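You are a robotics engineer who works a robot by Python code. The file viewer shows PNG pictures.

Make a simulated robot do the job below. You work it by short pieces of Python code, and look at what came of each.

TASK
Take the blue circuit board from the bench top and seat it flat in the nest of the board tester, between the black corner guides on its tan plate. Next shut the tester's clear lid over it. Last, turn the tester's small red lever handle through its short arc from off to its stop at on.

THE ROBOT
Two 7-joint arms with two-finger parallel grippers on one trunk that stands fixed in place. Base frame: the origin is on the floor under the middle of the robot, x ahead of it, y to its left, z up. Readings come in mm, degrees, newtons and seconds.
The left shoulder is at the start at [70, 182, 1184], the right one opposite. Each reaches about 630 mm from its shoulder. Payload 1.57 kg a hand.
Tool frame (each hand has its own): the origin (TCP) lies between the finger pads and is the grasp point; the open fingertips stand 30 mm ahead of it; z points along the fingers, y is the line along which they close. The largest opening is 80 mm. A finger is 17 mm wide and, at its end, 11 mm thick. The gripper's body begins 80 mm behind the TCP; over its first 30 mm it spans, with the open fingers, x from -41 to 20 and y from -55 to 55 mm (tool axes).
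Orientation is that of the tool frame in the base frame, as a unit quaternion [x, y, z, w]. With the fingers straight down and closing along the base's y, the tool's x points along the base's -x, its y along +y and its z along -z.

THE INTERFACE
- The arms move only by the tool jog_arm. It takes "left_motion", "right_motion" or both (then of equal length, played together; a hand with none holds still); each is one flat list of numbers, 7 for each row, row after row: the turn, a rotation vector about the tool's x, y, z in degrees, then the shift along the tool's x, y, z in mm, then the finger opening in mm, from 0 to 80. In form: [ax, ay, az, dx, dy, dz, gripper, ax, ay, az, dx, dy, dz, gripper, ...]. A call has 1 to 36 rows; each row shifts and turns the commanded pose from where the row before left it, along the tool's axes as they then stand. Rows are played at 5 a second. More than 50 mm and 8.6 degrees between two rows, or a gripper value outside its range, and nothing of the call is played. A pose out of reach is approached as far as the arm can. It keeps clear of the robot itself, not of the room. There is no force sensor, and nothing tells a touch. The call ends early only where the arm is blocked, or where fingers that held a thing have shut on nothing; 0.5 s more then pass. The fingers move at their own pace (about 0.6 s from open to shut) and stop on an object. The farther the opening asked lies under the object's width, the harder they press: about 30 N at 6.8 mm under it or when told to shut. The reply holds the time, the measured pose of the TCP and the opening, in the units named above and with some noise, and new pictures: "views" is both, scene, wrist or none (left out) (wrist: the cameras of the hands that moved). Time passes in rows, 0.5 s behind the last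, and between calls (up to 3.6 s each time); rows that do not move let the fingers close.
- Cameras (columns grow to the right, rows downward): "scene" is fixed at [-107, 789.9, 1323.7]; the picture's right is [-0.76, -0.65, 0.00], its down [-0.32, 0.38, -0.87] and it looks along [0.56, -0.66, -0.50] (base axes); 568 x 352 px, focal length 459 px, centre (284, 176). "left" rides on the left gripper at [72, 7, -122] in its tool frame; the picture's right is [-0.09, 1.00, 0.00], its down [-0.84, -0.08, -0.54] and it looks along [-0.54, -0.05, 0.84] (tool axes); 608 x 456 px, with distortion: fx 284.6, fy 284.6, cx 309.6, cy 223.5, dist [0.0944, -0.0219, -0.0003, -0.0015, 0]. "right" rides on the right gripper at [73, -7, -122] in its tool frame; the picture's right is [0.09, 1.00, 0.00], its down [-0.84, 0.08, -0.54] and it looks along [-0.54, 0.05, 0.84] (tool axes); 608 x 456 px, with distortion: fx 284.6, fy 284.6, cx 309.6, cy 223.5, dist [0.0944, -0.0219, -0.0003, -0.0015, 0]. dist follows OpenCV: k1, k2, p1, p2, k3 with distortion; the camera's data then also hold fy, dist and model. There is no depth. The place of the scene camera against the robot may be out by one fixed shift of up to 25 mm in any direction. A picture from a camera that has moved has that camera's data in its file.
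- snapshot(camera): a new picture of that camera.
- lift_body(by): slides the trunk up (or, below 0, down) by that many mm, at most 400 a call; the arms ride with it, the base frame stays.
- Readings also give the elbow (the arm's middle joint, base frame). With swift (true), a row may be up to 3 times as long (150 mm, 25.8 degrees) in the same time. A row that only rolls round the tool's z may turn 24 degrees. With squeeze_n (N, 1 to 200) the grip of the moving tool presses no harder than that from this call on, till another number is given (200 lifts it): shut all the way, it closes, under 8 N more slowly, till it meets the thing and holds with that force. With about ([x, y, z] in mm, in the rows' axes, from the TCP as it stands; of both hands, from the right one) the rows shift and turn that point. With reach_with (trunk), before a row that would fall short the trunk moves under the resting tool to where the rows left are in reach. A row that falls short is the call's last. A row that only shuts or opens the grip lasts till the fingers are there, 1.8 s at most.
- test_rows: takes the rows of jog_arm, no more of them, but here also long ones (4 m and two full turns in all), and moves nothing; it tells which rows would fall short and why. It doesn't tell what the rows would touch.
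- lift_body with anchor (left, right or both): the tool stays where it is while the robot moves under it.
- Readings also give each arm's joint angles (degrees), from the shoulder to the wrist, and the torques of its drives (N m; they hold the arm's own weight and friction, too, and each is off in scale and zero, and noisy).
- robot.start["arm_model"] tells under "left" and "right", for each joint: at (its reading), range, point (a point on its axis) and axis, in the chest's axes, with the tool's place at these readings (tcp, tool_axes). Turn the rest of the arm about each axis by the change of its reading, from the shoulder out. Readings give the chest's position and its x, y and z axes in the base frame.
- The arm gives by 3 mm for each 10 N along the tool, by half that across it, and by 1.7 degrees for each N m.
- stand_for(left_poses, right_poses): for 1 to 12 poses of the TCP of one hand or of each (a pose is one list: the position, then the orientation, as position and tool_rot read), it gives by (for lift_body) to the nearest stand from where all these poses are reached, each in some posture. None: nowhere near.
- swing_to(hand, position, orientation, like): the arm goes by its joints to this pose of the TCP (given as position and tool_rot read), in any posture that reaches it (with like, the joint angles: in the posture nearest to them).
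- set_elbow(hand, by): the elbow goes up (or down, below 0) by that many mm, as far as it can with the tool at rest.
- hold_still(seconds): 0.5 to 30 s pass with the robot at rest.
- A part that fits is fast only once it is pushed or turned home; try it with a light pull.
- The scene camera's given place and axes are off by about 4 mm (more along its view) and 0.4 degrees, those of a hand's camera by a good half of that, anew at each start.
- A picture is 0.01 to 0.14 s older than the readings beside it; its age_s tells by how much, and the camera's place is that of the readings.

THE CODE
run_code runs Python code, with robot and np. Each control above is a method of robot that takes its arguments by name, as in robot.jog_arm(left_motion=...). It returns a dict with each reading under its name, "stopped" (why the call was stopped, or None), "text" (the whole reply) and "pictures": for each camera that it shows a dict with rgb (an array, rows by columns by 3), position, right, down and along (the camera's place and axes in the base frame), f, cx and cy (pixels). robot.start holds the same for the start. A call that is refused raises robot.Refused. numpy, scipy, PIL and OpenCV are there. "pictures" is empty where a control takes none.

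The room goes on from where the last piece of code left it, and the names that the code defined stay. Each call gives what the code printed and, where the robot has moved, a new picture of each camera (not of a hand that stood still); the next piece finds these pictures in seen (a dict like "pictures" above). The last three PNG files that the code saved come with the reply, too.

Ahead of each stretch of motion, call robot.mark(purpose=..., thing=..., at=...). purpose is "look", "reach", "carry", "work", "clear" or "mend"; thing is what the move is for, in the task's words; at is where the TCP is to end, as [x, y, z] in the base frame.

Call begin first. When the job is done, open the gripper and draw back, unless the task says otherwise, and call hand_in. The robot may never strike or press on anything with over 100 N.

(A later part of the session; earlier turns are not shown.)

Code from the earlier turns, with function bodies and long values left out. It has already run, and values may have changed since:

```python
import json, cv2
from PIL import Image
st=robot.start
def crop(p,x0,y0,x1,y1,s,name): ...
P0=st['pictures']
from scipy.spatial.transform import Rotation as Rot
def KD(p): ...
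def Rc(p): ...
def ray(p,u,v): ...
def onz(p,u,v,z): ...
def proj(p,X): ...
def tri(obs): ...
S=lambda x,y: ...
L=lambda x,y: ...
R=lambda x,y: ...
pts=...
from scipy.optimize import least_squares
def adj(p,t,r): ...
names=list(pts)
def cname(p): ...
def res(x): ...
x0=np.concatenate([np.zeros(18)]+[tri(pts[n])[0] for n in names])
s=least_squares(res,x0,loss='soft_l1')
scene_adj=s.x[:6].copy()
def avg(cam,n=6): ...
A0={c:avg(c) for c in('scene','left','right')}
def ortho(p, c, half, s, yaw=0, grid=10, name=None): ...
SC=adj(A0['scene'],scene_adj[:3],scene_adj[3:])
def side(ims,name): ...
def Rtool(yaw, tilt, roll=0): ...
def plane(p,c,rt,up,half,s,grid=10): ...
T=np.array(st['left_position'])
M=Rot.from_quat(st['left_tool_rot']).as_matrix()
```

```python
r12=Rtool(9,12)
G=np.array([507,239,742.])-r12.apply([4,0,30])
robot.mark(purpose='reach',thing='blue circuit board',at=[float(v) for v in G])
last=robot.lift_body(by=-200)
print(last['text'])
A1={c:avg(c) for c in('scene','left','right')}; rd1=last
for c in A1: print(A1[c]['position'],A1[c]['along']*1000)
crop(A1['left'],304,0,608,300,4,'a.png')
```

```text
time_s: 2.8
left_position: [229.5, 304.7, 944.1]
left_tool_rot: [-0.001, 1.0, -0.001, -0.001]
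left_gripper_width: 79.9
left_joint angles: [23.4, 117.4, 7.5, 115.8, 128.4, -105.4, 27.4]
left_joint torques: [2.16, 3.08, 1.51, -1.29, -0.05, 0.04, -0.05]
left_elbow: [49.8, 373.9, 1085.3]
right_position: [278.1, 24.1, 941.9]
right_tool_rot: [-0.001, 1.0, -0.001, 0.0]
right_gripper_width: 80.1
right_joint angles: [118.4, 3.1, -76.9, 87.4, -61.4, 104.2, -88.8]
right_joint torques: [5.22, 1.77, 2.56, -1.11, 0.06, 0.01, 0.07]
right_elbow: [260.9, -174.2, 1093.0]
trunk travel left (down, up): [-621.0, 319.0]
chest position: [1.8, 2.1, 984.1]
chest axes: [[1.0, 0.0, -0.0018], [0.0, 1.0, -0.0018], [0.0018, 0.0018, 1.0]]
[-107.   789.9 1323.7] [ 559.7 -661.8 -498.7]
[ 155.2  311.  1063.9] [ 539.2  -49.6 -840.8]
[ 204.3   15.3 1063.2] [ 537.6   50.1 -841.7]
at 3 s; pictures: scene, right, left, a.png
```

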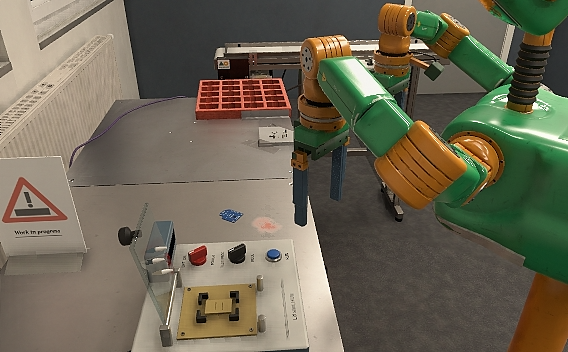

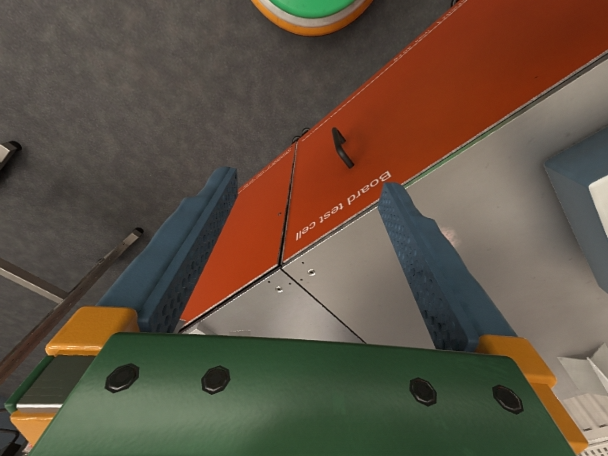

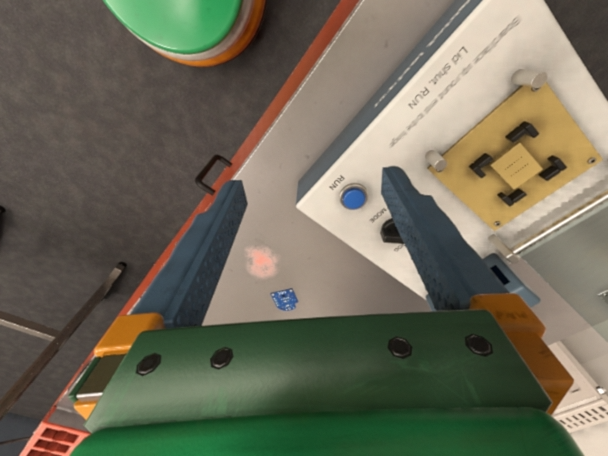

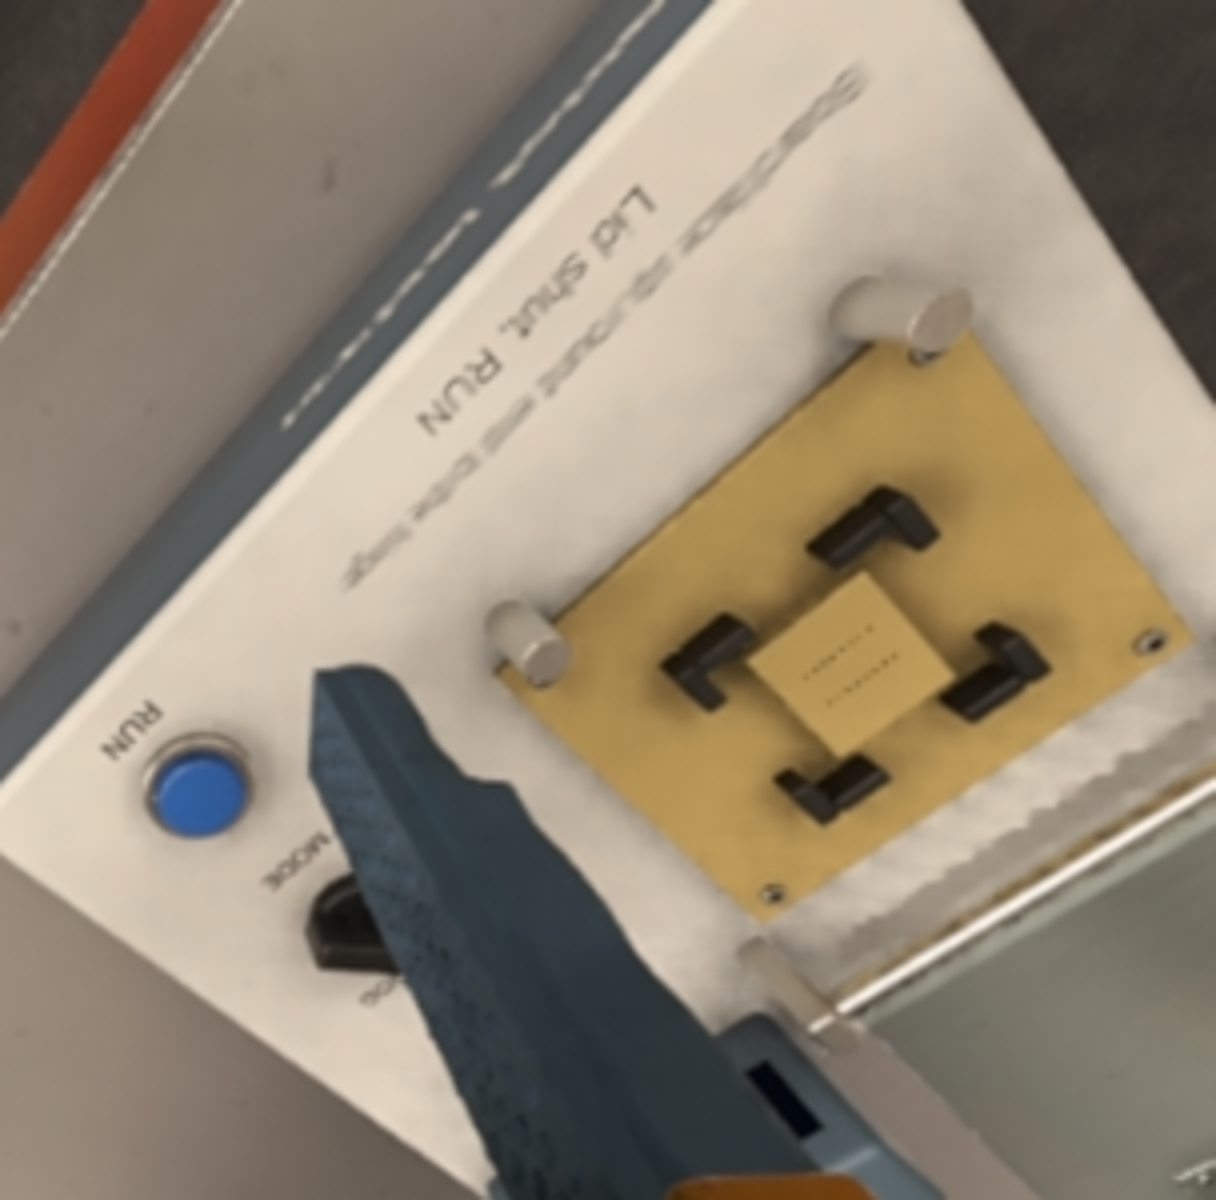

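```python
from scipy.spatial.transform import Slerp
from scipy.interpolate import CubicSpline, PchipInterpolator
def pose(rd): return np.array(rd['left_position'],float),Rot.from_quat(rd['left_tool_rot'])
cmd=[np.array([229.3,304.4,943.5]),Rot.from_quat([0,1,0,0]),80.]
def rows_for(poses,start=None):
    p,r=(start or cmd)[:2]; out=[]
    for q,s,g in poses:
        out+=list((r.inv()*s).as_rotvec(degrees=True))+list(r.inv().apply(np.array(q)-p))+[g]; p,r=np.array(q,float),s
    return [float(v) for v in out]
def ease(n): 
    t=np.arange(1,n+1)/n; return t*t*(3-2*t)
def bez(ctrl,t):
    c=[np.array(x,float) for x in ctrl]
    while len(c)>1: c=[(1-t)*a+t*b for a,b in zip(c,c[1:])]
    return c[0]
def path(q,s,g,n,via=(),start=None,ts=None):
    p,r,g0=start or cmd; sl=Slerp([0,1],Rot.concatenate([r,s]))
    return [(bez([p,*via,q],t),sl(min(t,1)),g0+(g-g0)*t) for t in (ease(n) if ts is None else ts)]
log=[]
def play(poses,**kw):
    global cmd,last
    last=robot.jog_arm(left_motion=rows_for(poses),**kw)
    cmd=[np.array(poses[-1][0],float),poses[-1][1],poses[-1][2]]
    p,r=pose(last); log.append((list(cmd),last))
    print('stopped',last['stopped'],'pos',p,'err',p-cmd[0],'rot err',(r*cmd[1].inv()).as_rotvec(degrees=True),'grip',last['left_gripper_width'])
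    print('joints',last['left_joint angles'],'torques',last['left_joint torques'],'elbow',last['left_elbow'],'chest',last['chest position'])
    return last
def test(poses,start=None): print(robot.test_rows(left_motion=rows_for(poses,start))['text'])
for A in(A0,A1):
    im=A['left']['rgb']; m=(im[...,2]-im[...,0]>5); m[:200]=0; m[:,:262]=0; m[:,310:]=0; m[315:]=0
    print(np.argwhere(m).mean(0))
side([ortho(p,[506,238.5,742.5],40,9) for p in(A0['left'],A1['left'])],'a.png')
side([ortho(p,[271.5,484,815],60,6,yaw=45) for p in(A0['left'],A1['left'])],'b.png')
pre=G+np.array([-18,-3,70])
pp=path(pre,r12,56,12,via=[[430,245,920]])
test(pp+[(G,r12,56)])
```

```text
[230.75 291.55]
[299.48 284.81]
left hand would fall short: row 13 (row 13: joint 1, 2 at its end (1 is at the shoulder); short by 49.0 mm and 0.0 degrees; another posture of the arm reaches the last pose; with reach_with the robot looks for a place from which the rows are in reach)
at 3 s; pictures: scene, a.png, b.png
```

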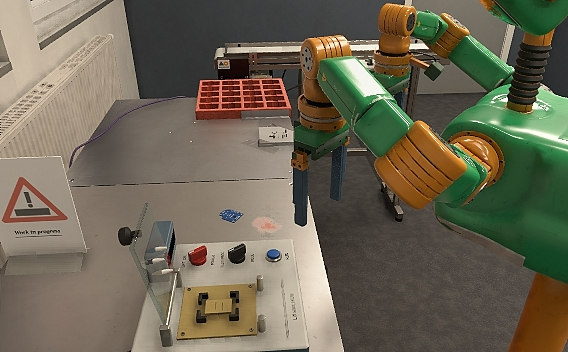

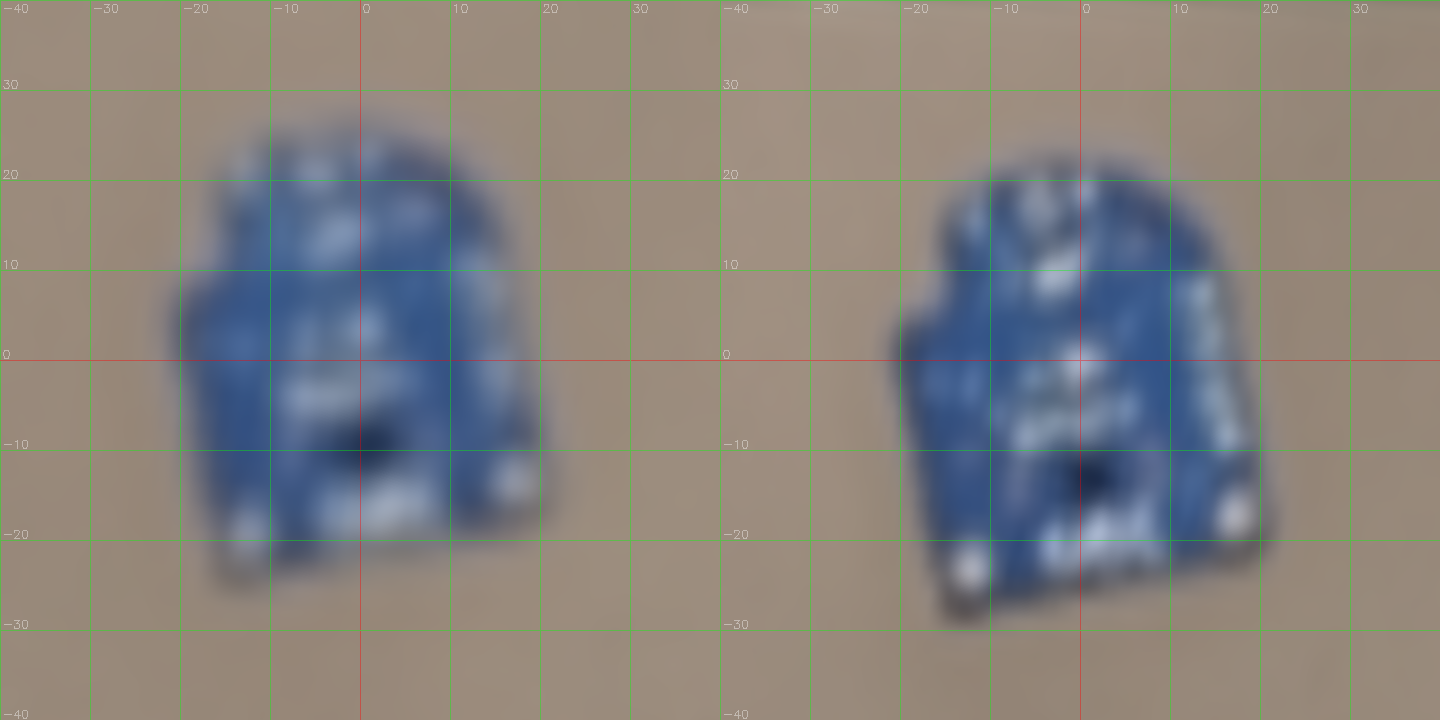

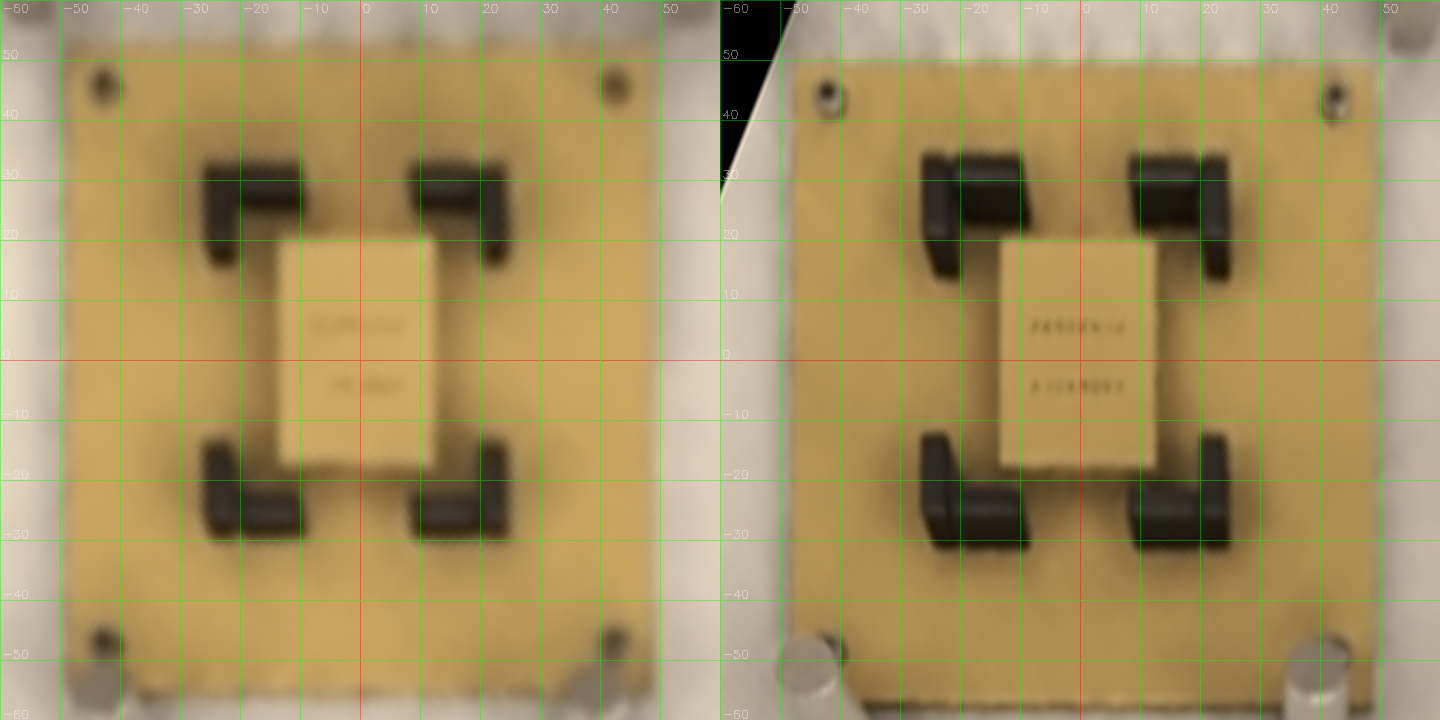

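```python
AM=st['arm_model']['left']; LIM=np.array(AM['range'])
def fk(q,chest=None,full=False):
    chest=np.array(last['chest position']) if chest is None else chest
    Rm=np.eye(3);t=np.zeros(3);ps=[]
    for i in range(7):
        a=np.array(AM['axis'][i]);a/=np.linalg.norm(a);p=np.array(AM['point'][i])
        ps.append(Rm@p+t+chest)
        Q=Rot.from_rotvec(a*np.radians(q[i]-AM['at'][i])).as_matrix()
        t=t+Rm@(p-Q@p);Rm=Rm@Q
    out=(Rm@AM['tcp']+t+chest,Rot.from_matrix(Rm@np.array(AM['tool_axes']).T))
    return out+(np.array(ps),) if full else out
def ik(p,r,q0,w=.02,chest=None):
    q0=np.clip(q0,LIM[:,0]+.1,LIM[:,1]-.1)
    def f(q):
        a,b=fk(q,chest);return np.concatenate([a-p,3*(b*r.inv()).as_rotvec(degrees=True),w*(q-q0)])
    s=least_squares(f,q0,bounds=(LIM[:,0],LIM[:,1]));return s.x,np.linalg.norm(s.fun[:6])
rb=Rtool(10.5,12); rn=Rtool(45,12)
Gb=np.array([510,238,736.])-rb.apply([4,0,30]); Gn=np.array([273,486,815.])-rn.apply([4,0,30])
rng=np.random.default_rng(0)
for nm,p,r in(('board',Gb,rb),('nest',Gn,rn)):
    print(nm)
    for i in range(25):
        q,e=ik(p,r,rng.uniform(LIM[:,0],LIM[:,1]))
        if e<1: print(q.round(0),fk(q,full=True)[2][3].round(0))
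```

```text
board
[ 109.   -7.  147.   51. -140.  -54.  -14.] [ 283.  169. 1037.]
[ 94. -17. 104.  51. -96. -71. -24.] [285. 139. 994.]
[  80.   30.  -70.   51. -112.   85. -151.] [267. 274. 957.]
[  90.   31.  -95.   51.  -93.   76. -149.] [268. 277. 984.]
[ 70.  25. -43.  51.  46. -95.  23.] [268. 259. 930.]
[102. -14. 124.  51.  65.  63. 159.] [ 284.  148. 1016.]
[ 70.  25. -44.  51.  47. -94.  24.] [268. 260. 932.]
[ 69.  23. -39.  51.  42. -96.  22.] [269. 256. 927.]
[  63.    8.   -2.   51.    5. -103.    6.] [273. 214. 907.]
[ 78. -16.  65.  51. 118.  88. 159.] [283. 143. 948.]
[  63.   10.   -4.   51.    8. -103.    7.] [273. 217. 908.]
nest
[112.  13.  91.  91.  79.  78. 121.] [ 263.  252. 1062.]
[  62.  103.  -52.   91.  -91.   91. -145.] [  49.  399. 1011.]
[ -66.   81.   88.   91.   79. -102.   34.] [ 58. 401. 978.]
[  88.   17.   71.   91.  -77. -103.  -59.] [273. 265. 985.]
[ 82. 100. -67.  91.  85. -96.  35.] [ 52. 401. 996.]
[  77.   21.   63.   91.  -65. -115.  -54.] [264. 279. 950.]
[ 19. 120. -35.  91. 113. -67.  30.] [  55.  378. 1083.]
[168.  35. 133.  91. 164. -44.  -1.] [ 120.  321. 1146.]
[ 98.  99. -80.  91.  82. -99.  34.] [ 55. 401. 986.]
[164.  32. 130.  91.  -6.  43. 172.] [ 133.  313. 1149.]
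[ 99.  14.  80.  91.  92.  92. 120.] [ 274.  256. 1020.]
[ 118.   99.  -96.   91. -101.  102. -146.] [ 59. 401. 976.]
[107.  13.  87.  91.  83.  83. 120.] [ 268.  253. 1047.]
[ 136.  100. -110.   91.   75. -105.   33.] [ 63. 401. 967.]
[ -6. 140. -43.  91. 151. -47.   9.] [ 103.  334. 1139.]
at 3 s; pictures: none, as the robot has not moved
```

```python
pre=Gb+np.array([-16,-3,70])
qpre,e=ik(pre,rb,np.array([90,31,-85,51,80,-85,31.]));print(qpre,e,fk(qpre,full=True)[2][3])
q0=np.array(last['left_joint angles'])
for t in np.linspace(0,1,9):
    p,r,ps=fk(q0+(qpre-q0)*t,full=True);print(p.round(0),r.as_matrix()[:,2],ps[3].round(0))
def sweep(p,r,q0,chest=None):
    for q1 in range(-60,171,15):
        def f(x):
            a,b=fk(np.r_[q1,x],chest);return np.concatenate([a-p,3*(b*r.inv()).as_rotvec(degrees=True)])
        g=np.array(q0,float); g[2]=np.clip(-q1+10,-140,140)
        s=least_squares(f,g[1:],bounds=(LIM[1:,0],LIM[1:,1]))
        if s.cost<.5: print(np.r_[q1,s.x].round(0),fk(np.r_[q1,s.x],chest,True)[2][3].round(0))
print('board');sweep(Gb,rb,qpre)
print('nest');sweep(Gn,rn,[82,70,-67,91,85,-96,35])
print('nest+50');sweep(Gn+[0,0,50],rn,[82,70,-67,91,85,-96,35])
```

```text
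[ 95.17  35.36 -83.16  60.27  81.98 -90.86  34.88] 0.005122426552988184 [ 259.8   290.35 1004.65]
[227. 303. 945.] [ 0.  0. -1.] [  49.  374. 1088.]
[256. 318. 928.] [ 0.1  -0.17 -0.98] [  55.  391. 1050.]
[287. 325. 904.] [ 0.15 -0.29 -0.94] [  73.  400. 1014.]
[322. 320. 877.] [ 0.17 -0.38 -0.91] [100. 400. 986.]
[357. 304. 851.] [ 0.16 -0.41 -0.9 ] [135. 391. 967.]
[392. 281. 830.] [ 0.13 -0.39 -0.91] [172. 375. 960.]
[426. 258. 818.] [ 0.11 -0.31 -0.94] [208. 352. 965.]
[458. 241. 818.] [ 0.13 -0.16 -0.98] [238. 323. 981.]
[492. 235. 836.] [ 0.2   0.04 -0.98] [ 260.  290. 1005.]
board
[ 75.  28. -57.  51.  58. -90.  27.] [268. 269. 944.]
[ 90.  31. -95.  51.  87. -76.  31.] [268. 277. 983.]
[ 105.   25. -134.   51.  120.  -61.   27.] [ 271.  261. 1023.]
nest
[ -60.   81.   83.   91.   78. -103.   34.] [ 60. 401. 975.]
[ -45.   80.   71.   91.   75. -105.   33.] [ 63. 401. 967.]
[ -30.   79.   59.   91.   72. -108.   32.] [ 68. 400. 958.]
[ -15.   76.   49.   91.   68. -112.   30.] [ 75. 398. 947.]
[ 30. 113. -36.  91. 103. -76.  33.] [  49.  388. 1057.]
[ 45. 107. -42.  91.  95. -84.  35.] [  47.  395. 1031.]
[ 60. 103. -51.  91.  90. -90.  35.] [  49.  399. 1013.]
[ 75. 101. -61.  91.  86. -94.  35.] [  51.  400. 1001.]
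[ 90. 100. -73.  91.  83. -97.  34.] [ 54. 401. 991.]
[ 105.   99.  -85.   91.   81. -100.   34.] [ 57. 401. 983.]
[ 120.   99.  -97.   91.   78. -103.   34.] [ 60. 401. 975.]
[ 135.  100. -109.   91.   75. -105.   33.] [ 63. 401. 967.]
[ 150.  101. -121.   91.   72. -108.   32.] [ 68. 400. 958.]
[ 165.  104. -131.   91.   68. -112.   30.] [ 75. 398. 947.]
nest+50
[ -60.   87.   94.   85.   77. -113.   31.] [ 78. 401. 991.]
[ -45.   87.   80.   85.   76. -114.   31.] [ 80. 401. 989.]
[ -30.   87.   66.   84.   75. -115.   31.] [ 82. 401. 986.]
[ 30. 110. -21.  85. 101. -91.  32.] [  54.  390. 1054.]
[  45.  101.  -24.   85.   89. -102.   33.] [  62.  398. 1021.]
[  60.   96.  -33.   85.   84. -107.   32.] [  68.  400. 1007.]
[  75.   95.  -45.   85.   81. -110.   32.] [  72.  401. 1000.]
[  90.   94.  -58.   85.   79. -111.   32.] [ 74. 401. 996.]
[ 105.   93.  -72.   85.   78. -113.   31.] [ 76. 401. 993.]
[ 120.   93.  -86.   85.   77. -113.   31.] [ 78. 401. 991.]
[ 135.   93. -100.   85.   76. -114.   31.] [ 80. 401. 989.]
[ 150.   93. -114.   84.   75. -115.   31.] [ 82. 401. 986.]
at 3 s; pictures: none, as the robot has not moved
```

```python
U=np.array([1,1,0])/2**.5; V=np.array([1,-1,0])/2**.5; Z=np.array([0,0,1.])
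def tf(X): d=np.array(X)-[300,450,0]; return np.stack([d@V,d@U,d@Z],-1)
def dbox(P,lo,hi): return np.linalg.norm(np.maximum(np.maximum(np.array(lo)-P,P-np.array(hi)),0),axis=-1).min()
tips=np.array([[x,y,30] for x in(-9,9) for y in(-51,-40,40,51)])
for pz,tilt in(([470,232,860],14),([455,230,880],16),([465,231,880],16),([450,228,900],20)):
  for like in([95,35,-85,60,82,-90,35],[110,35,-110,60,100,-80,35]):
    r=Rtool(10.5,tilt);q,e=ik(np.array(pz,float),r,np.array(like,float))
    cl=[];zz=[];le=[]
    for t in np.linspace(0,1,30):
        p,s_=fk(q0+(q-q0)*t);X=p+s_.apply(tips);cl.append(dbox(tf(X),[-120,-120,700],[120,120,820]));zz.append(X[:,2].min());le.append(s_.as_matrix()[1,2])
    print(pz,tilt,q.round(0),round(e,2),'clear',round(min(cl)),'minz',round(min(zz)),'lean',round(min(le),2))
```

```text
[470, 232, 860] 14 [ 99.  42. -83.  75.  83. -94.  42.] 0.01 clear 0 minz 796 lean -0.36
[470, 232, 860] 14 [ 114.   41. -110.   75.   99.  -81.   42.] 0.01 clear 0 minz 788 lean -0.48
[455, 230, 880] 16 [101.  46. -82.  83.  84. -96.  47.] 0.01 clear 0 minz 813 lean -0.33
[455, 230, 880] 16 [ 119.   44. -109.   83.   98.  -83.   47.] 0.01 clear 0 minz 805 lean -0.45
[465, 231, 880] 16 [101.  43. -82.  78.  84. -96.  44.] 0.01 clear 0 minz 810 lean -0.34
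[465, 231, 880] 16 [ 118.   42. -109.   78.   99.  -83.   44.] 0.01 clear 0 minz 802 lean -0.47
[450, 228, 900] 20 [103.  48. -80.  89.  83. -97.  50.] 0.01 clear 7 minz 825 lean -0.29
[450, 228, 900] 20 [ 122.   47. -108.   89.   96.  -84.   50.] 0.01 clear 6 minz 819 lean -0.41
at 3 s; pictures: none, as the robot has not moved
```

```python
for pz,yaw,tilt in(([330,270,940],4,12),([360,260,935],5,15),([390,250,930],6,16),([400,240,925],7,16),([420,240,925],8,18)):
  for like in([70,75,-45,100,85,-100,45],[90,70,-70,100,95,-100,45]):
    r=Rtool(yaw,tilt);q,e=ik(np.array(pz,float),r,np.array(like,float))
    cl=[];zz=[];le=[];pp=[]
    for t in np.linspace(0,1,31):
        p,s_=fk(q0+(q-q0)*t);X=p+s_.apply(tips);cl.append(dbox(tf(X),[-120,-120,700],[120,120,820]));zz.append(X[:,2].min());le.append(s_.as_matrix()[1,2]);pp.append(p)
    print(pz,tilt,q.round(0),round(e,2),'clear',round(min(cl)),'minz',round(min(zz)),'lean',round(min(le),2),'mid',pp[15].round(0),'elbow',fk(q,full=True)[2][3].round(0))
```

```text
[330, 270, 940] 12 [ 112.   68.  -72.  108.  102. -115.   47.] 0.03 clear 48 minz 868 lean -0.22 mid [265. 305. 911.] elbow [ 162.  377. 1029.]
[330, 270, 940] 12 [ 112.   68.  -72.  108.  102. -115.   47.] 0.01 clear 48 minz 868 lean -0.22 mid [265. 305. 911.] elbow [ 162.  377. 1029.]
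[360, 260, 935] 15 [ 101.   62.  -62.  105.   94. -115.   48.] 0.02 clear 43 minz 863 lean -0.2 mid [279. 309. 906.] elbow [ 185.  366. 1018.]
[360, 260, 935] 15 [ 104.   63.  -66.  105.   95. -113.   48.] 0.0 clear 42 minz 862 lean -0.21 mid [279. 307. 906.] elbow [ 182.  367. 1022.]
[390, 250, 930] 16 [  96.   55.  -59.   99.   87. -115.   47.] 0.01 clear 36 minz 856 lean -0.21 mid [295. 312. 901.] elbow [ 208.  350. 1012.]
[390, 250, 930] 16 [ 103.   57.  -69.   99.   90. -110.   47.] 0.0 clear 34 minz 854 lean -0.24 mid [296. 306. 900.] elbow [ 200.  354. 1024.]
[400, 240, 925] 16 [  95.   52.  -58.   97.   84. -115.   49.] 0.01 clear 31 minz 851 lean -0.21 mid [300. 310. 897.] elbow [ 219.  342. 1009.]
[400, 240, 925] 16 [ 103.   54.  -70.   97.   89. -109.   49.] 0.0 clear 29 minz 849 lean -0.25 mid [301. 303. 896.] elbow [ 209.  347. 1025.]
[420, 240, 925] 18 [  92.   48.  -55.   93.   78. -115.   46.] 0.01 clear 29 minz 849 lean -0.21 mid [311. 316. 895.] elbow [ 229.  332. 1003.]
[420, 240, 925] 18 [ 103.   52.  -71.   93.   86. -107.   47.] 0.01 clear 26 minz 846 lean -0.26 mid [312. 306. 893.] elbow [ 216.  340. 1026.]
at 3 s; pictures: none, as the robot has not moved
```

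```python
robot.mark(purpose='reach',thing='blue circuit board',at=[float(v) for v in Gb])
r=Rtool(6,16)
last=robot.swing_to(hand='left',position=[390,250,930],orientation=[float(v) for v in r.as_quat()],like=[101,56,-66,99,89,-111,47])
print(last['text'])
cmd=[np.array([390,250,930.]),r,80.]
A2={c:avg(c) for c in('scene','left')}; rd2=last
print(A2['left']['position'])
pre=Gb+np.array([-8,-1.5,45])
pp=path(pre,rb,56,7,via=[[485,238,880]])
test(pp+[(Gb,rb,56)])
side([ortho(p,[510,238,736],40,9) for p in(A1['left'],A2['left'])],'a.png')
```

```text
time_s: 5.8
left_position: [390.6, 249.4, 930.6]
left_tool_rot: [-0.05, 0.989, 0.006, 0.137]
left_gripper_width: 79.9
left_joint angles: [102.2, 56.6, -66.0, 99.2, 90.2, -112.1, 47.6]
left_joint torques: [8.29, -0.17, 2.17, -0.11, -0.14, 0.09, 0.02]
left_elbow: [200.9, 355.1, 1020.5]
right_position: [278.3, 24.1, 941.8]
right_tool_rot: [0.0, 1.0, -0.001, 0.0]
right_gripper_width: 80.1
right_joint angles: [118.3, 3.0, -76.8, 87.5, -61.4, 104.2, -88.6]
right_joint torques: [4.75, 1.38, 2.48, -1.3, 0.02, 0.02, 0.04]
right_elbow: [264.1, -171.5, 1092.0]
trunk travel left (down, up): [-621.0, 319.0]
chest position: [2.4, 2.0, 983.9]
chest axes: [[1.0, 0.0, -0.0025], [0.0, 1.0, -0.0015], [0.0025, 0.0015, 1.0]]
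[ 287.2  246.  1026.1]
every row is in reach
at 6 s; pictures: scene, left, a.png
```

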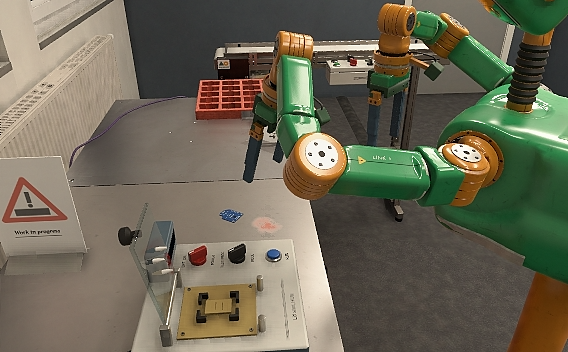

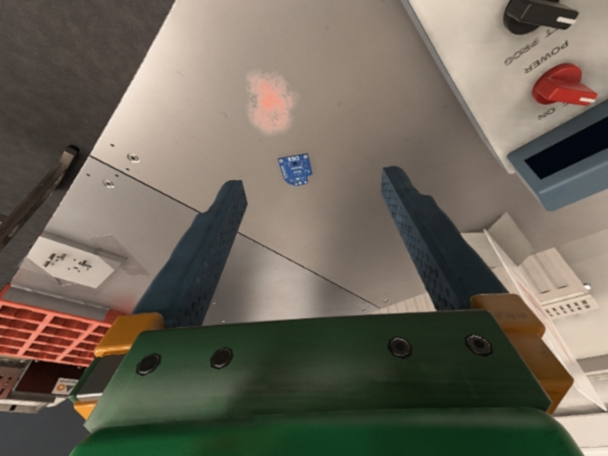

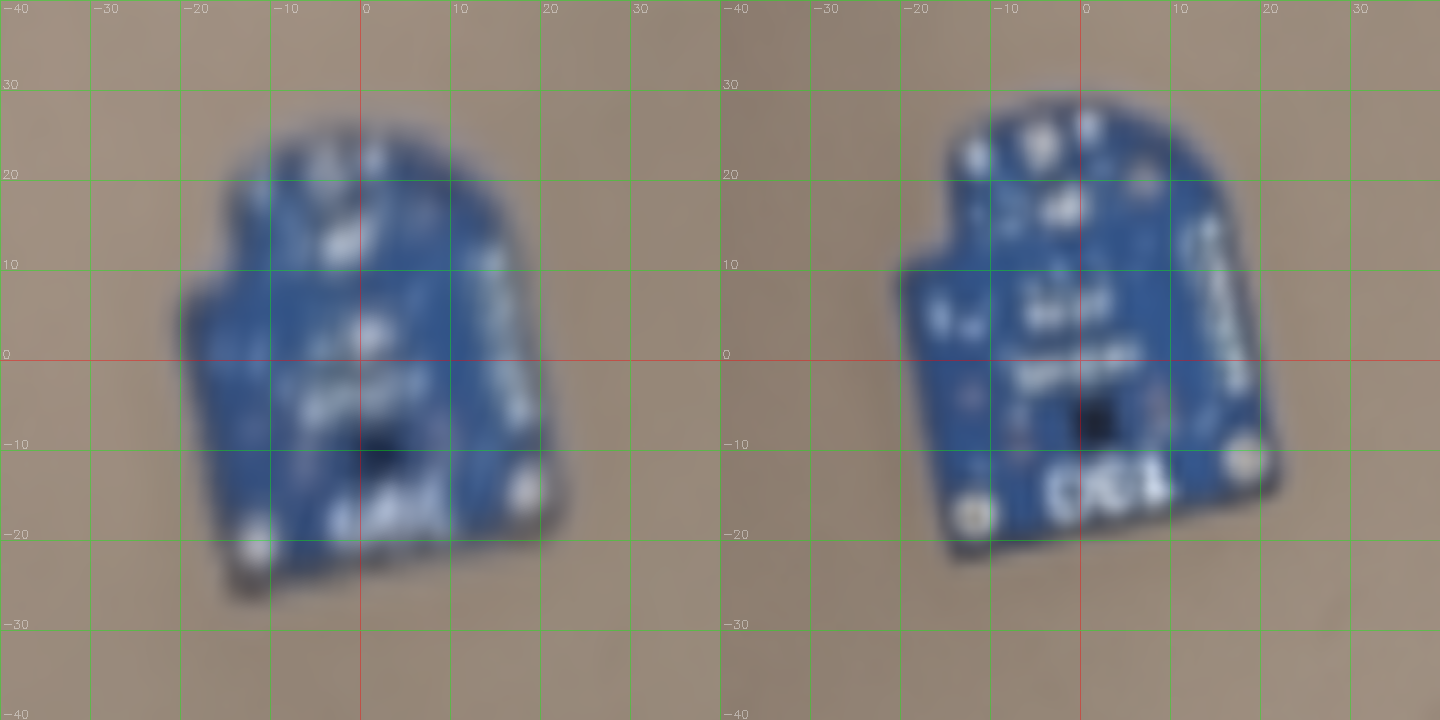

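```python
rb=Rtool(11.5,12)
Gb=np.array([515,237.5,733.])-rb.apply([4,0,30])
pre=Gb+np.array([-6,-1.2,38])
pp=path(pre,rb,54,7,via=[[485,238,880]])
test(pp+[(Gb+[5,0,-8],rb,54)])
play(pp)
A3={c:avg(c) for c in('scene','left')}; rd3=last
side([ortho(p,[515,237.5,733],40,9,yaw=11.5) for p in(A2['left'],A3['left'])],'a.png')
```

```text
every row is in reach
stopped None pos [507.1 235.5 801.8] err [ 0.38 -0.34  0.62] rot err [-0.02 -0.11 -0.2 ] grip 54.9
joints [89.2, 32.5, -80.3, 55.0, 77.4, -87.0, 33.2] torques [10.89, 0.37, 1.8, 0.27, -0.2, 0.22, 0.02] elbow [266.6, 281.9, 984.6] chest [2.1, 1.5, 983.7]
at 8 s; pictures: scene, left, a.png
```

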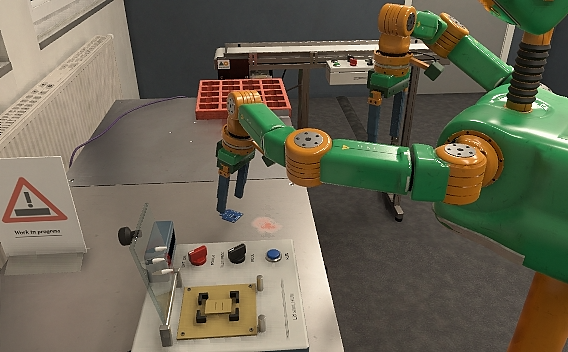

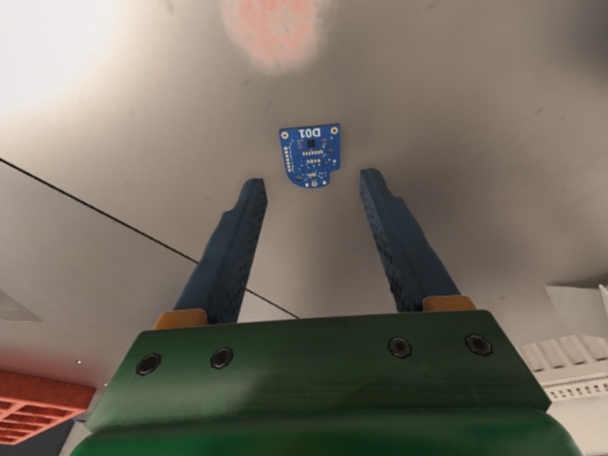

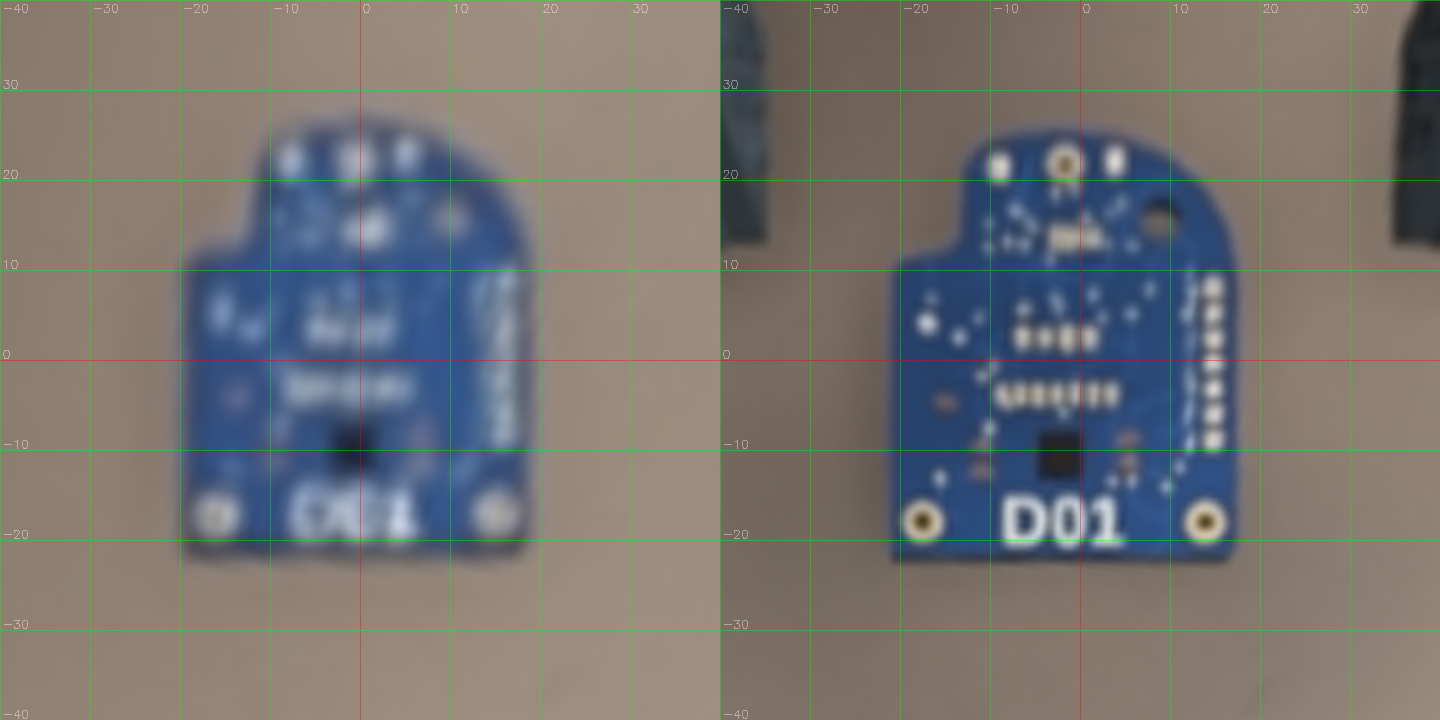

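```python
for A,rd in((A0,st),(A1,rd1),(A2,rd2),(A3,rd3)):
    p,r=pose(rd); print(r.inv().apply(A['left']['position']-p),(r.inv()*Rot.from_matrix(Rc(A['left']))).as_rotvec(degrees=True))
def cropa(p,x0,y0,x1,y1,s,gam=1):
    a=(255*(np.clip(np.asarray(p['rgb'],float),0,255)/255)**gam).astype(np.uint8)
    return np.array(Image.fromarray(a).crop((x0,y0,x1,y1)).resize(((x1-x0)*s,(y1-y0)*s),Image.BICUBIC))
side([cropa(A2['left'],215,170,255,220,16,.7),cropa(A2['left'],372,155,412,205,16,.7)],'a.png')
side([cropa(A3['left'],235,170,275,220,16,.7),cropa(A3['left'],350,155,390,205,16,.7)],'b.png')
side([cropa(A2['left'],270,145,320,195,14),cropa(A3['left'],275,120,345,190,10)],'c.png')
```

```text
[  72.99    7.05 -120.2 ] [-24.83 -27.23  92.41]
[  74.53    6.21 -119.66] [-24.97 -27.19  92.56]
[  73.38    6.84 -119.97] [-24.8  -27.27  92.34]
[  73.54    7.13 -118.56] [-24.71 -27.11  92.38]
at 8 s; pictures: a.png, b.png, c.png
```

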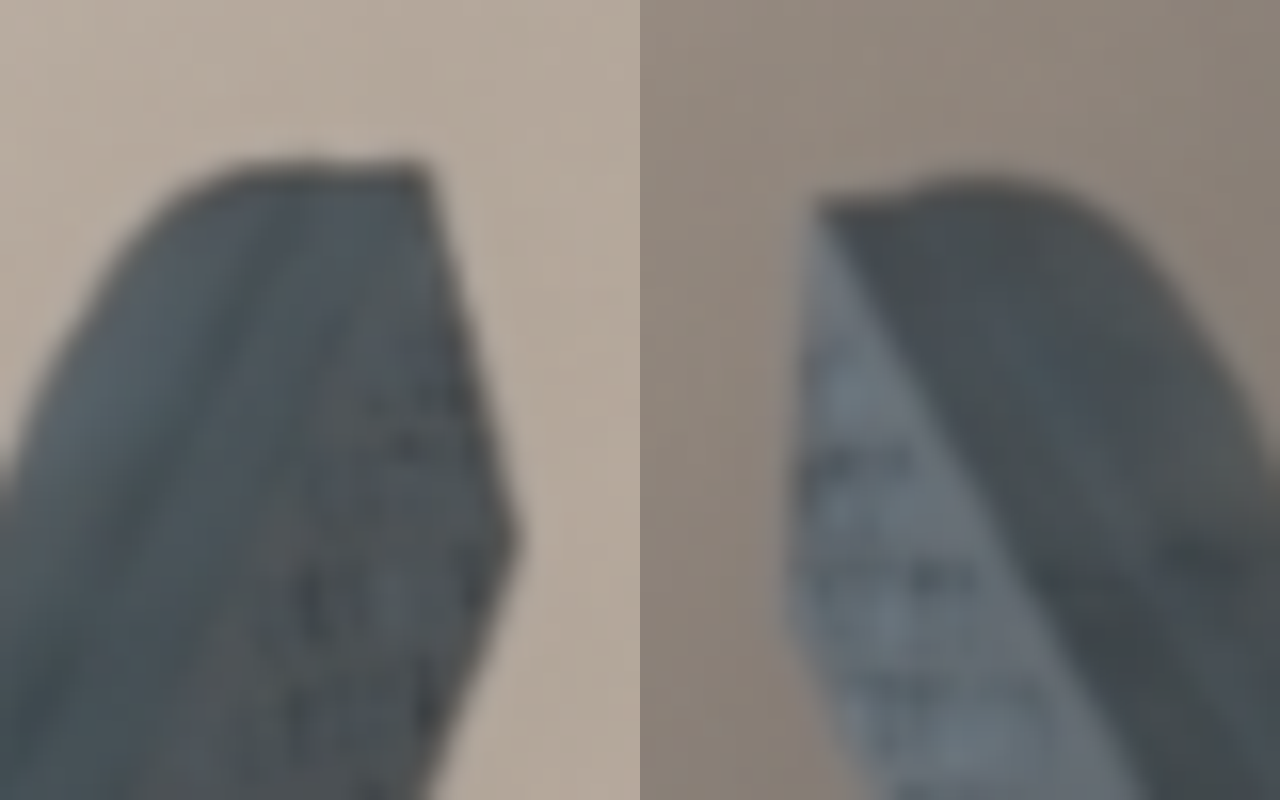

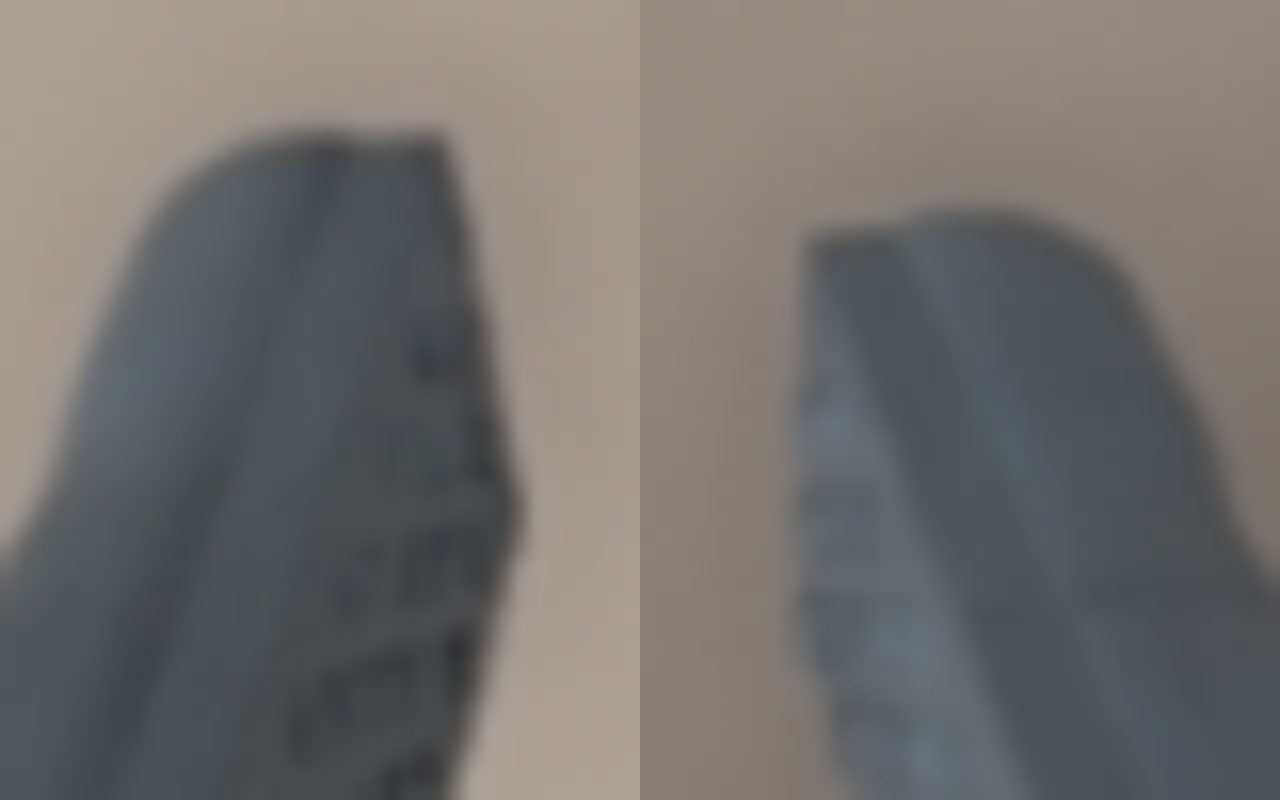

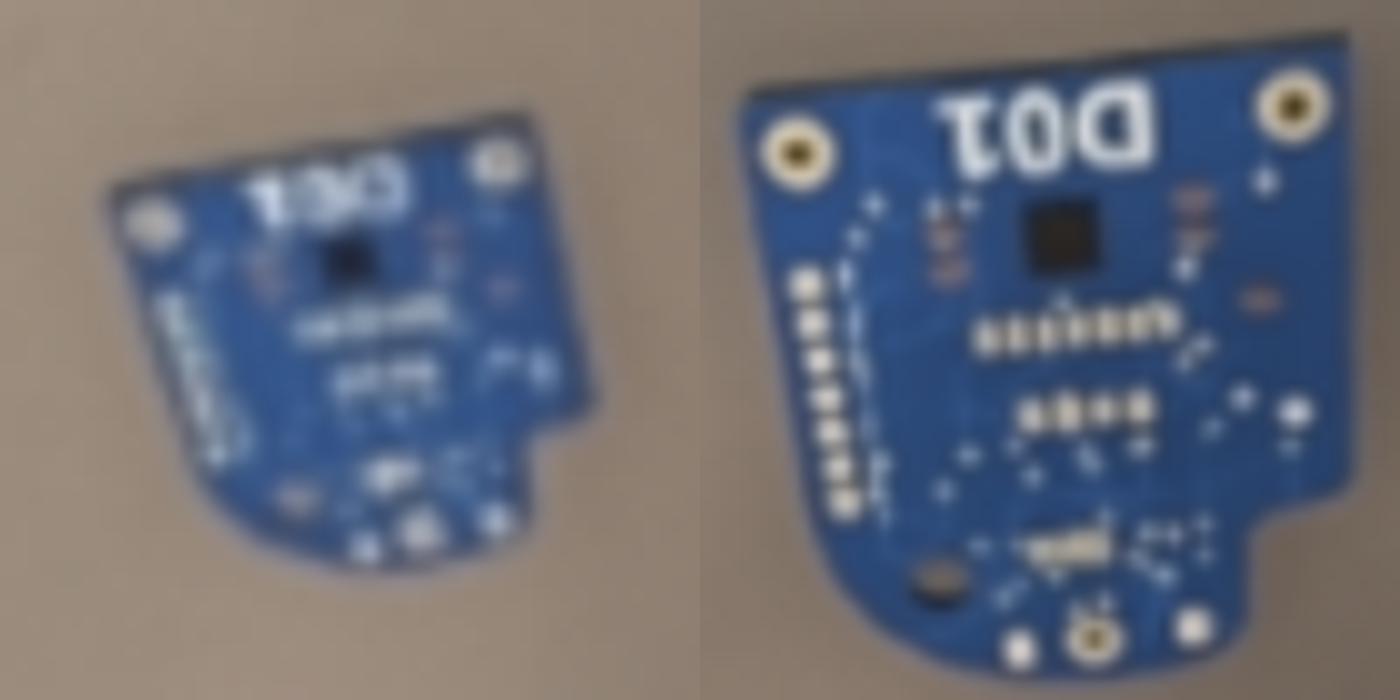

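```python
def px(x0,y0,s,x,y): return np.array([x0+x/s-.5,y0+y/s-.5])
# fingertip corners: (opening, sx, sy, pixel)
FT=[(79.9,1,-1,px(215,170,16,430,156)),(79.9,-1,-1,px(215,170,16,524,538)),(79.9,1,1,px(372,155,16,812-640,196)),(79.9,-1,1,px(372,155,16,783-640,620)),
    (54.9,1,-1,px(235,170,16,447,129)),(54.9,-1,-1,px(235,170,16,526,517)),(54.9,1,1,px(350,155,16,804-640,234)),(54.9,-1,1,px(350,155,16,795-640,650))]
Rnom=Rot.from_rotvec([-24.83,-27.2,92.42],degrees=True); tnom=np.array([73.6,6.8,-119.6])
def toolcam(x):
    q=dict(A3['left']); q['position']=tnom+x[:3]; M=(Rot.from_rotvec(x[3:6],degrees=True)*Rnom).as_matrix()
    q['right'],q['down'],q['along']=M.T; return q
def toolpose(p):
    r=Rot.from_matrix(Rc(p))*Rnom.inv(); return p['position']-r.apply(tnom),r
def fixcam(p,x):
    t,r=toolpose(p); c=toolcam(x); q=dict(p); q['position']=t+r.apply(c['position'])
    for k in('right','down','along'): q[k]=r.apply(c[k])
    return q
def transfer(pa,pb,c,half,uvs,sig,mode=cv2.MOTION_AFFINE,s=4):
    ia=ortho(pa,c,half,s,grid=0).astype(np.float32); ib=ortho(pb,c,half,s,grid=0).astype(np.float32)
    a=cv2.GaussianBlur(ia[...,0]*.5+ia[...,1]*.5,(0,0),sig*s); b=ib[...,0]*.5+ib[...,1]*.5
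    m=8*s; mt=cv2.matchTemplate(cv2.copyMakeBorder(b,m,m,m,m,cv2.BORDER_REPLICATE),a,cv2.TM_CCOEFF_NORMED); iy,ix=np.unravel_index(mt.argmax(),mt.shape)
    W=np.array([[1,0,ix-m],[0,1,iy-m]],np.float32)
    cc,W=cv2.findTransformECC(a,b,W,mode,(3,200,1e-6),None,1)
    out=[]
    for u,v in uvs:
        X=onz(pa,u,v,c[2])-c; k=np.array([(-X[1]+half)*s-.5,(-X[0]+half)*s-.5,1]); k=W@k
        out.append(proj(pb,np.array(c)+[half-(k[1]+.5)/s,half-(k[0]+.5)/s,0])[0])
    return cc,out
H3=[px(275,120,10,798-700,153),px(275,120,10,1294-700,106),px(275,120,10,1094-700,638)]
views={'L0':A0['left'],'L1':A1['left'],'L2':A2['left'],'L3':A3['left'],'S':A0['scene'],'R0':A0['right']}
OB={f'h{i}':{'L3':H3[i]} for i in range(3)}
for k,sig in(('L0',1.6),('L1',1.2),('L2',.8),('S',1.0)):
    cc,o=transfer(A3['left'],views[k] if k!='S' else adj(A0['scene'],np.array([-3,-2,-20.]),np.zeros(3)),np.array([515,238,733.]),34,H3,sig); print(k,cc,np.array(o).ravel())
    for i in range(3): OB[f'h{i}'][k]=o[i]
mp={'scene':'S','left':'L0','right':'R0'}
for n in pts:
    if n not in('board','stain','corner_front_left','postR','postL'): OB[n]={mp[cname(p)]:np.array([u,v]) for p,u,v in pts[n]}
for n,xy in dict(blue=(200,795),screwBL=(1150,642),screwBR=(772,894),ped=(851,666)).items(): OB[n]['L1']=px(304,0,4,*xy)
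def BA(prior=None):
    vs=[k for k in views if k[0]=='L']; ns=list(OB)
    def cams(x):
        c={'S':adj(views['S'],x[8:11],x[11:14]),'R0':adj(views['R0'],x[14:17],x[17:20])}
        for i,k in enumerate(vs): c[k]=adj(fixcam(views[k],x),x[20+6*i:23+6*i],x[23+6*i:26+6*i])
        return c
    n0=20+6*len(vs)
    def f(x):
        r=[x[:3]/2,x[3:6]/.25,[(x[6]-7.5)/.5,(x[7]-30)/.3],x[8:11]/14,x[11:14]/.4,x[14:17]/2,x[17:20]/.25,(x[20:n0].reshape(-1,6)/[.3,.3,.3,.05,.05,.05]).ravel()]
        tc=toolcam(x)
        r.append(((proj(tc,[[sx*x[6],sy*w/2,x[7]] for w,sx,sy,uv in FT])-[a[3] for a in FT])/.4).ravel())
        c=cams(x);X=x[n0:].reshape(-1,3)
        for k in c:
            js=[j for j,n in enumerate(ns) if k in OB[n]]
            if js: r.append(((proj(c[k],X[js])-[OB[ns[j]][k] for j in js])/np.array([.2 if ns[j][0] in 'hn' and len(ns[j])<4 else .5 for j in js])[:,None]).ravel())
        return np.concatenate(r)
    x0=np.zeros(n0);x0[6:8]=7.5,30
    x0=np.r_[x0,np.ravel([tri([(views[k],*uv) for k,uv in OB[n].items()])[0] for n in ns])]
    s=least_squares(f,x0,loss='soft_l1'); sd=np.sqrt(np.diag(np.linalg.inv(s.jac.T@s.jac)))
    print('mount',s.x[:8],'sd',sd[:8],'\nscene',s.x[8:14],'cost',s.cost,len(s.fun)-len(s.x)); print(s.x[20:n0].reshape(-1,6))
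    X={n:s.x[n0+3*j:n0+3*j+3] for j,n in enumerate(ns)}
    for j,n in enumerate(ns): print(n,X[n],sd[n0+3*j:n0+3*j+3])
    return s.x[:8],cams(s.x),X
mx,C,X=BA()
print(toolpose(A3['left'])[0],cmd[0])
```

```text
L0 0.9039501206423205 [282.24 226.25 295.42 222.78 294.11 238.11]
L1 0.8783028083292966 [272.27 294.31 290.22 290.13 288.8  308.21]
L2 0.9341027566056955 [280.37 160.46 305.12 156.14 299.53 182.66]
S 0.8565462111147091 [241.13 213.49 232.83 220.88 222.34 212.2 ]
mount [-1.17 -2.03 -1.88 -0.06 -0.22 -0.21  8.02 29.95] sd [0.32 0.34 0.55 0.12 0.1  0.11 0.12 0.3 ] 
scene [ -7.56  -3.53 -12.13   0.1   -0.16   0.44] cost 19.00879985725201 69
[[-0.05 -0.05  0.05 -0.01  0.01 -0.02]
 [ 0.23  0.1   0.12  0.01 -0.1   0.03]
 [-0.2   0.13 -0.16  0.02  0.07  0.01]
 [ 0.02 -0.19  0.01 -0.01 -0.   -0.01]]
h0 [499.67 218.7  739.56] [1.08 0.42 1.85]
h1 [493.86 248.85 738.81] [0.88 0.45 1.6 ]
h2 [534.63 241.46 739.5 ] [1.31 0.46 1.81]
blue [293.65 341.26 815.13] [0.84 0.6  1.69]
corner_front_right [302.75 282.35 805.51] [0.89 0.82 1.84]
screwFR [271.07 420.34 813.19] [0.83 0.97 1.82]
screwFL [210.91 480.5  812.23] [0.85 1.19 2.1 ]
screwBL [276.48 546.9  813.51] [0.92 1.41 1.69]
screwBR [337.74 486.5  813.14] [1.05 1.1  1.73]
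ped [273.17 483.36 818.41] [0.88 1.14 1.73]
knob [351.45 561.92 950.83] [1.4  1.49 1.71]
lidTR [369.89 512.65 970.1 ] [1.93 1.42 1.91]
lidTL [301.56 580.46 970.22] [1.34 1.7  1.72]
redtip [385.16 441.52 831.79] [1.25 1.12 1.74]
blacktip [339.04 394.98 832.79] [0.97 0.85 1.68]
hingeL [280.83 566.04 842.29] [1.1  1.45 1.96]
hingeR [354.56 490.94 842.6 ] [1.46 1.16 2.  ]
[507.09 235.82 800.58] [506.72 235.84 801.18]
at 8 s; pictures: none, as the robot has not moved
```

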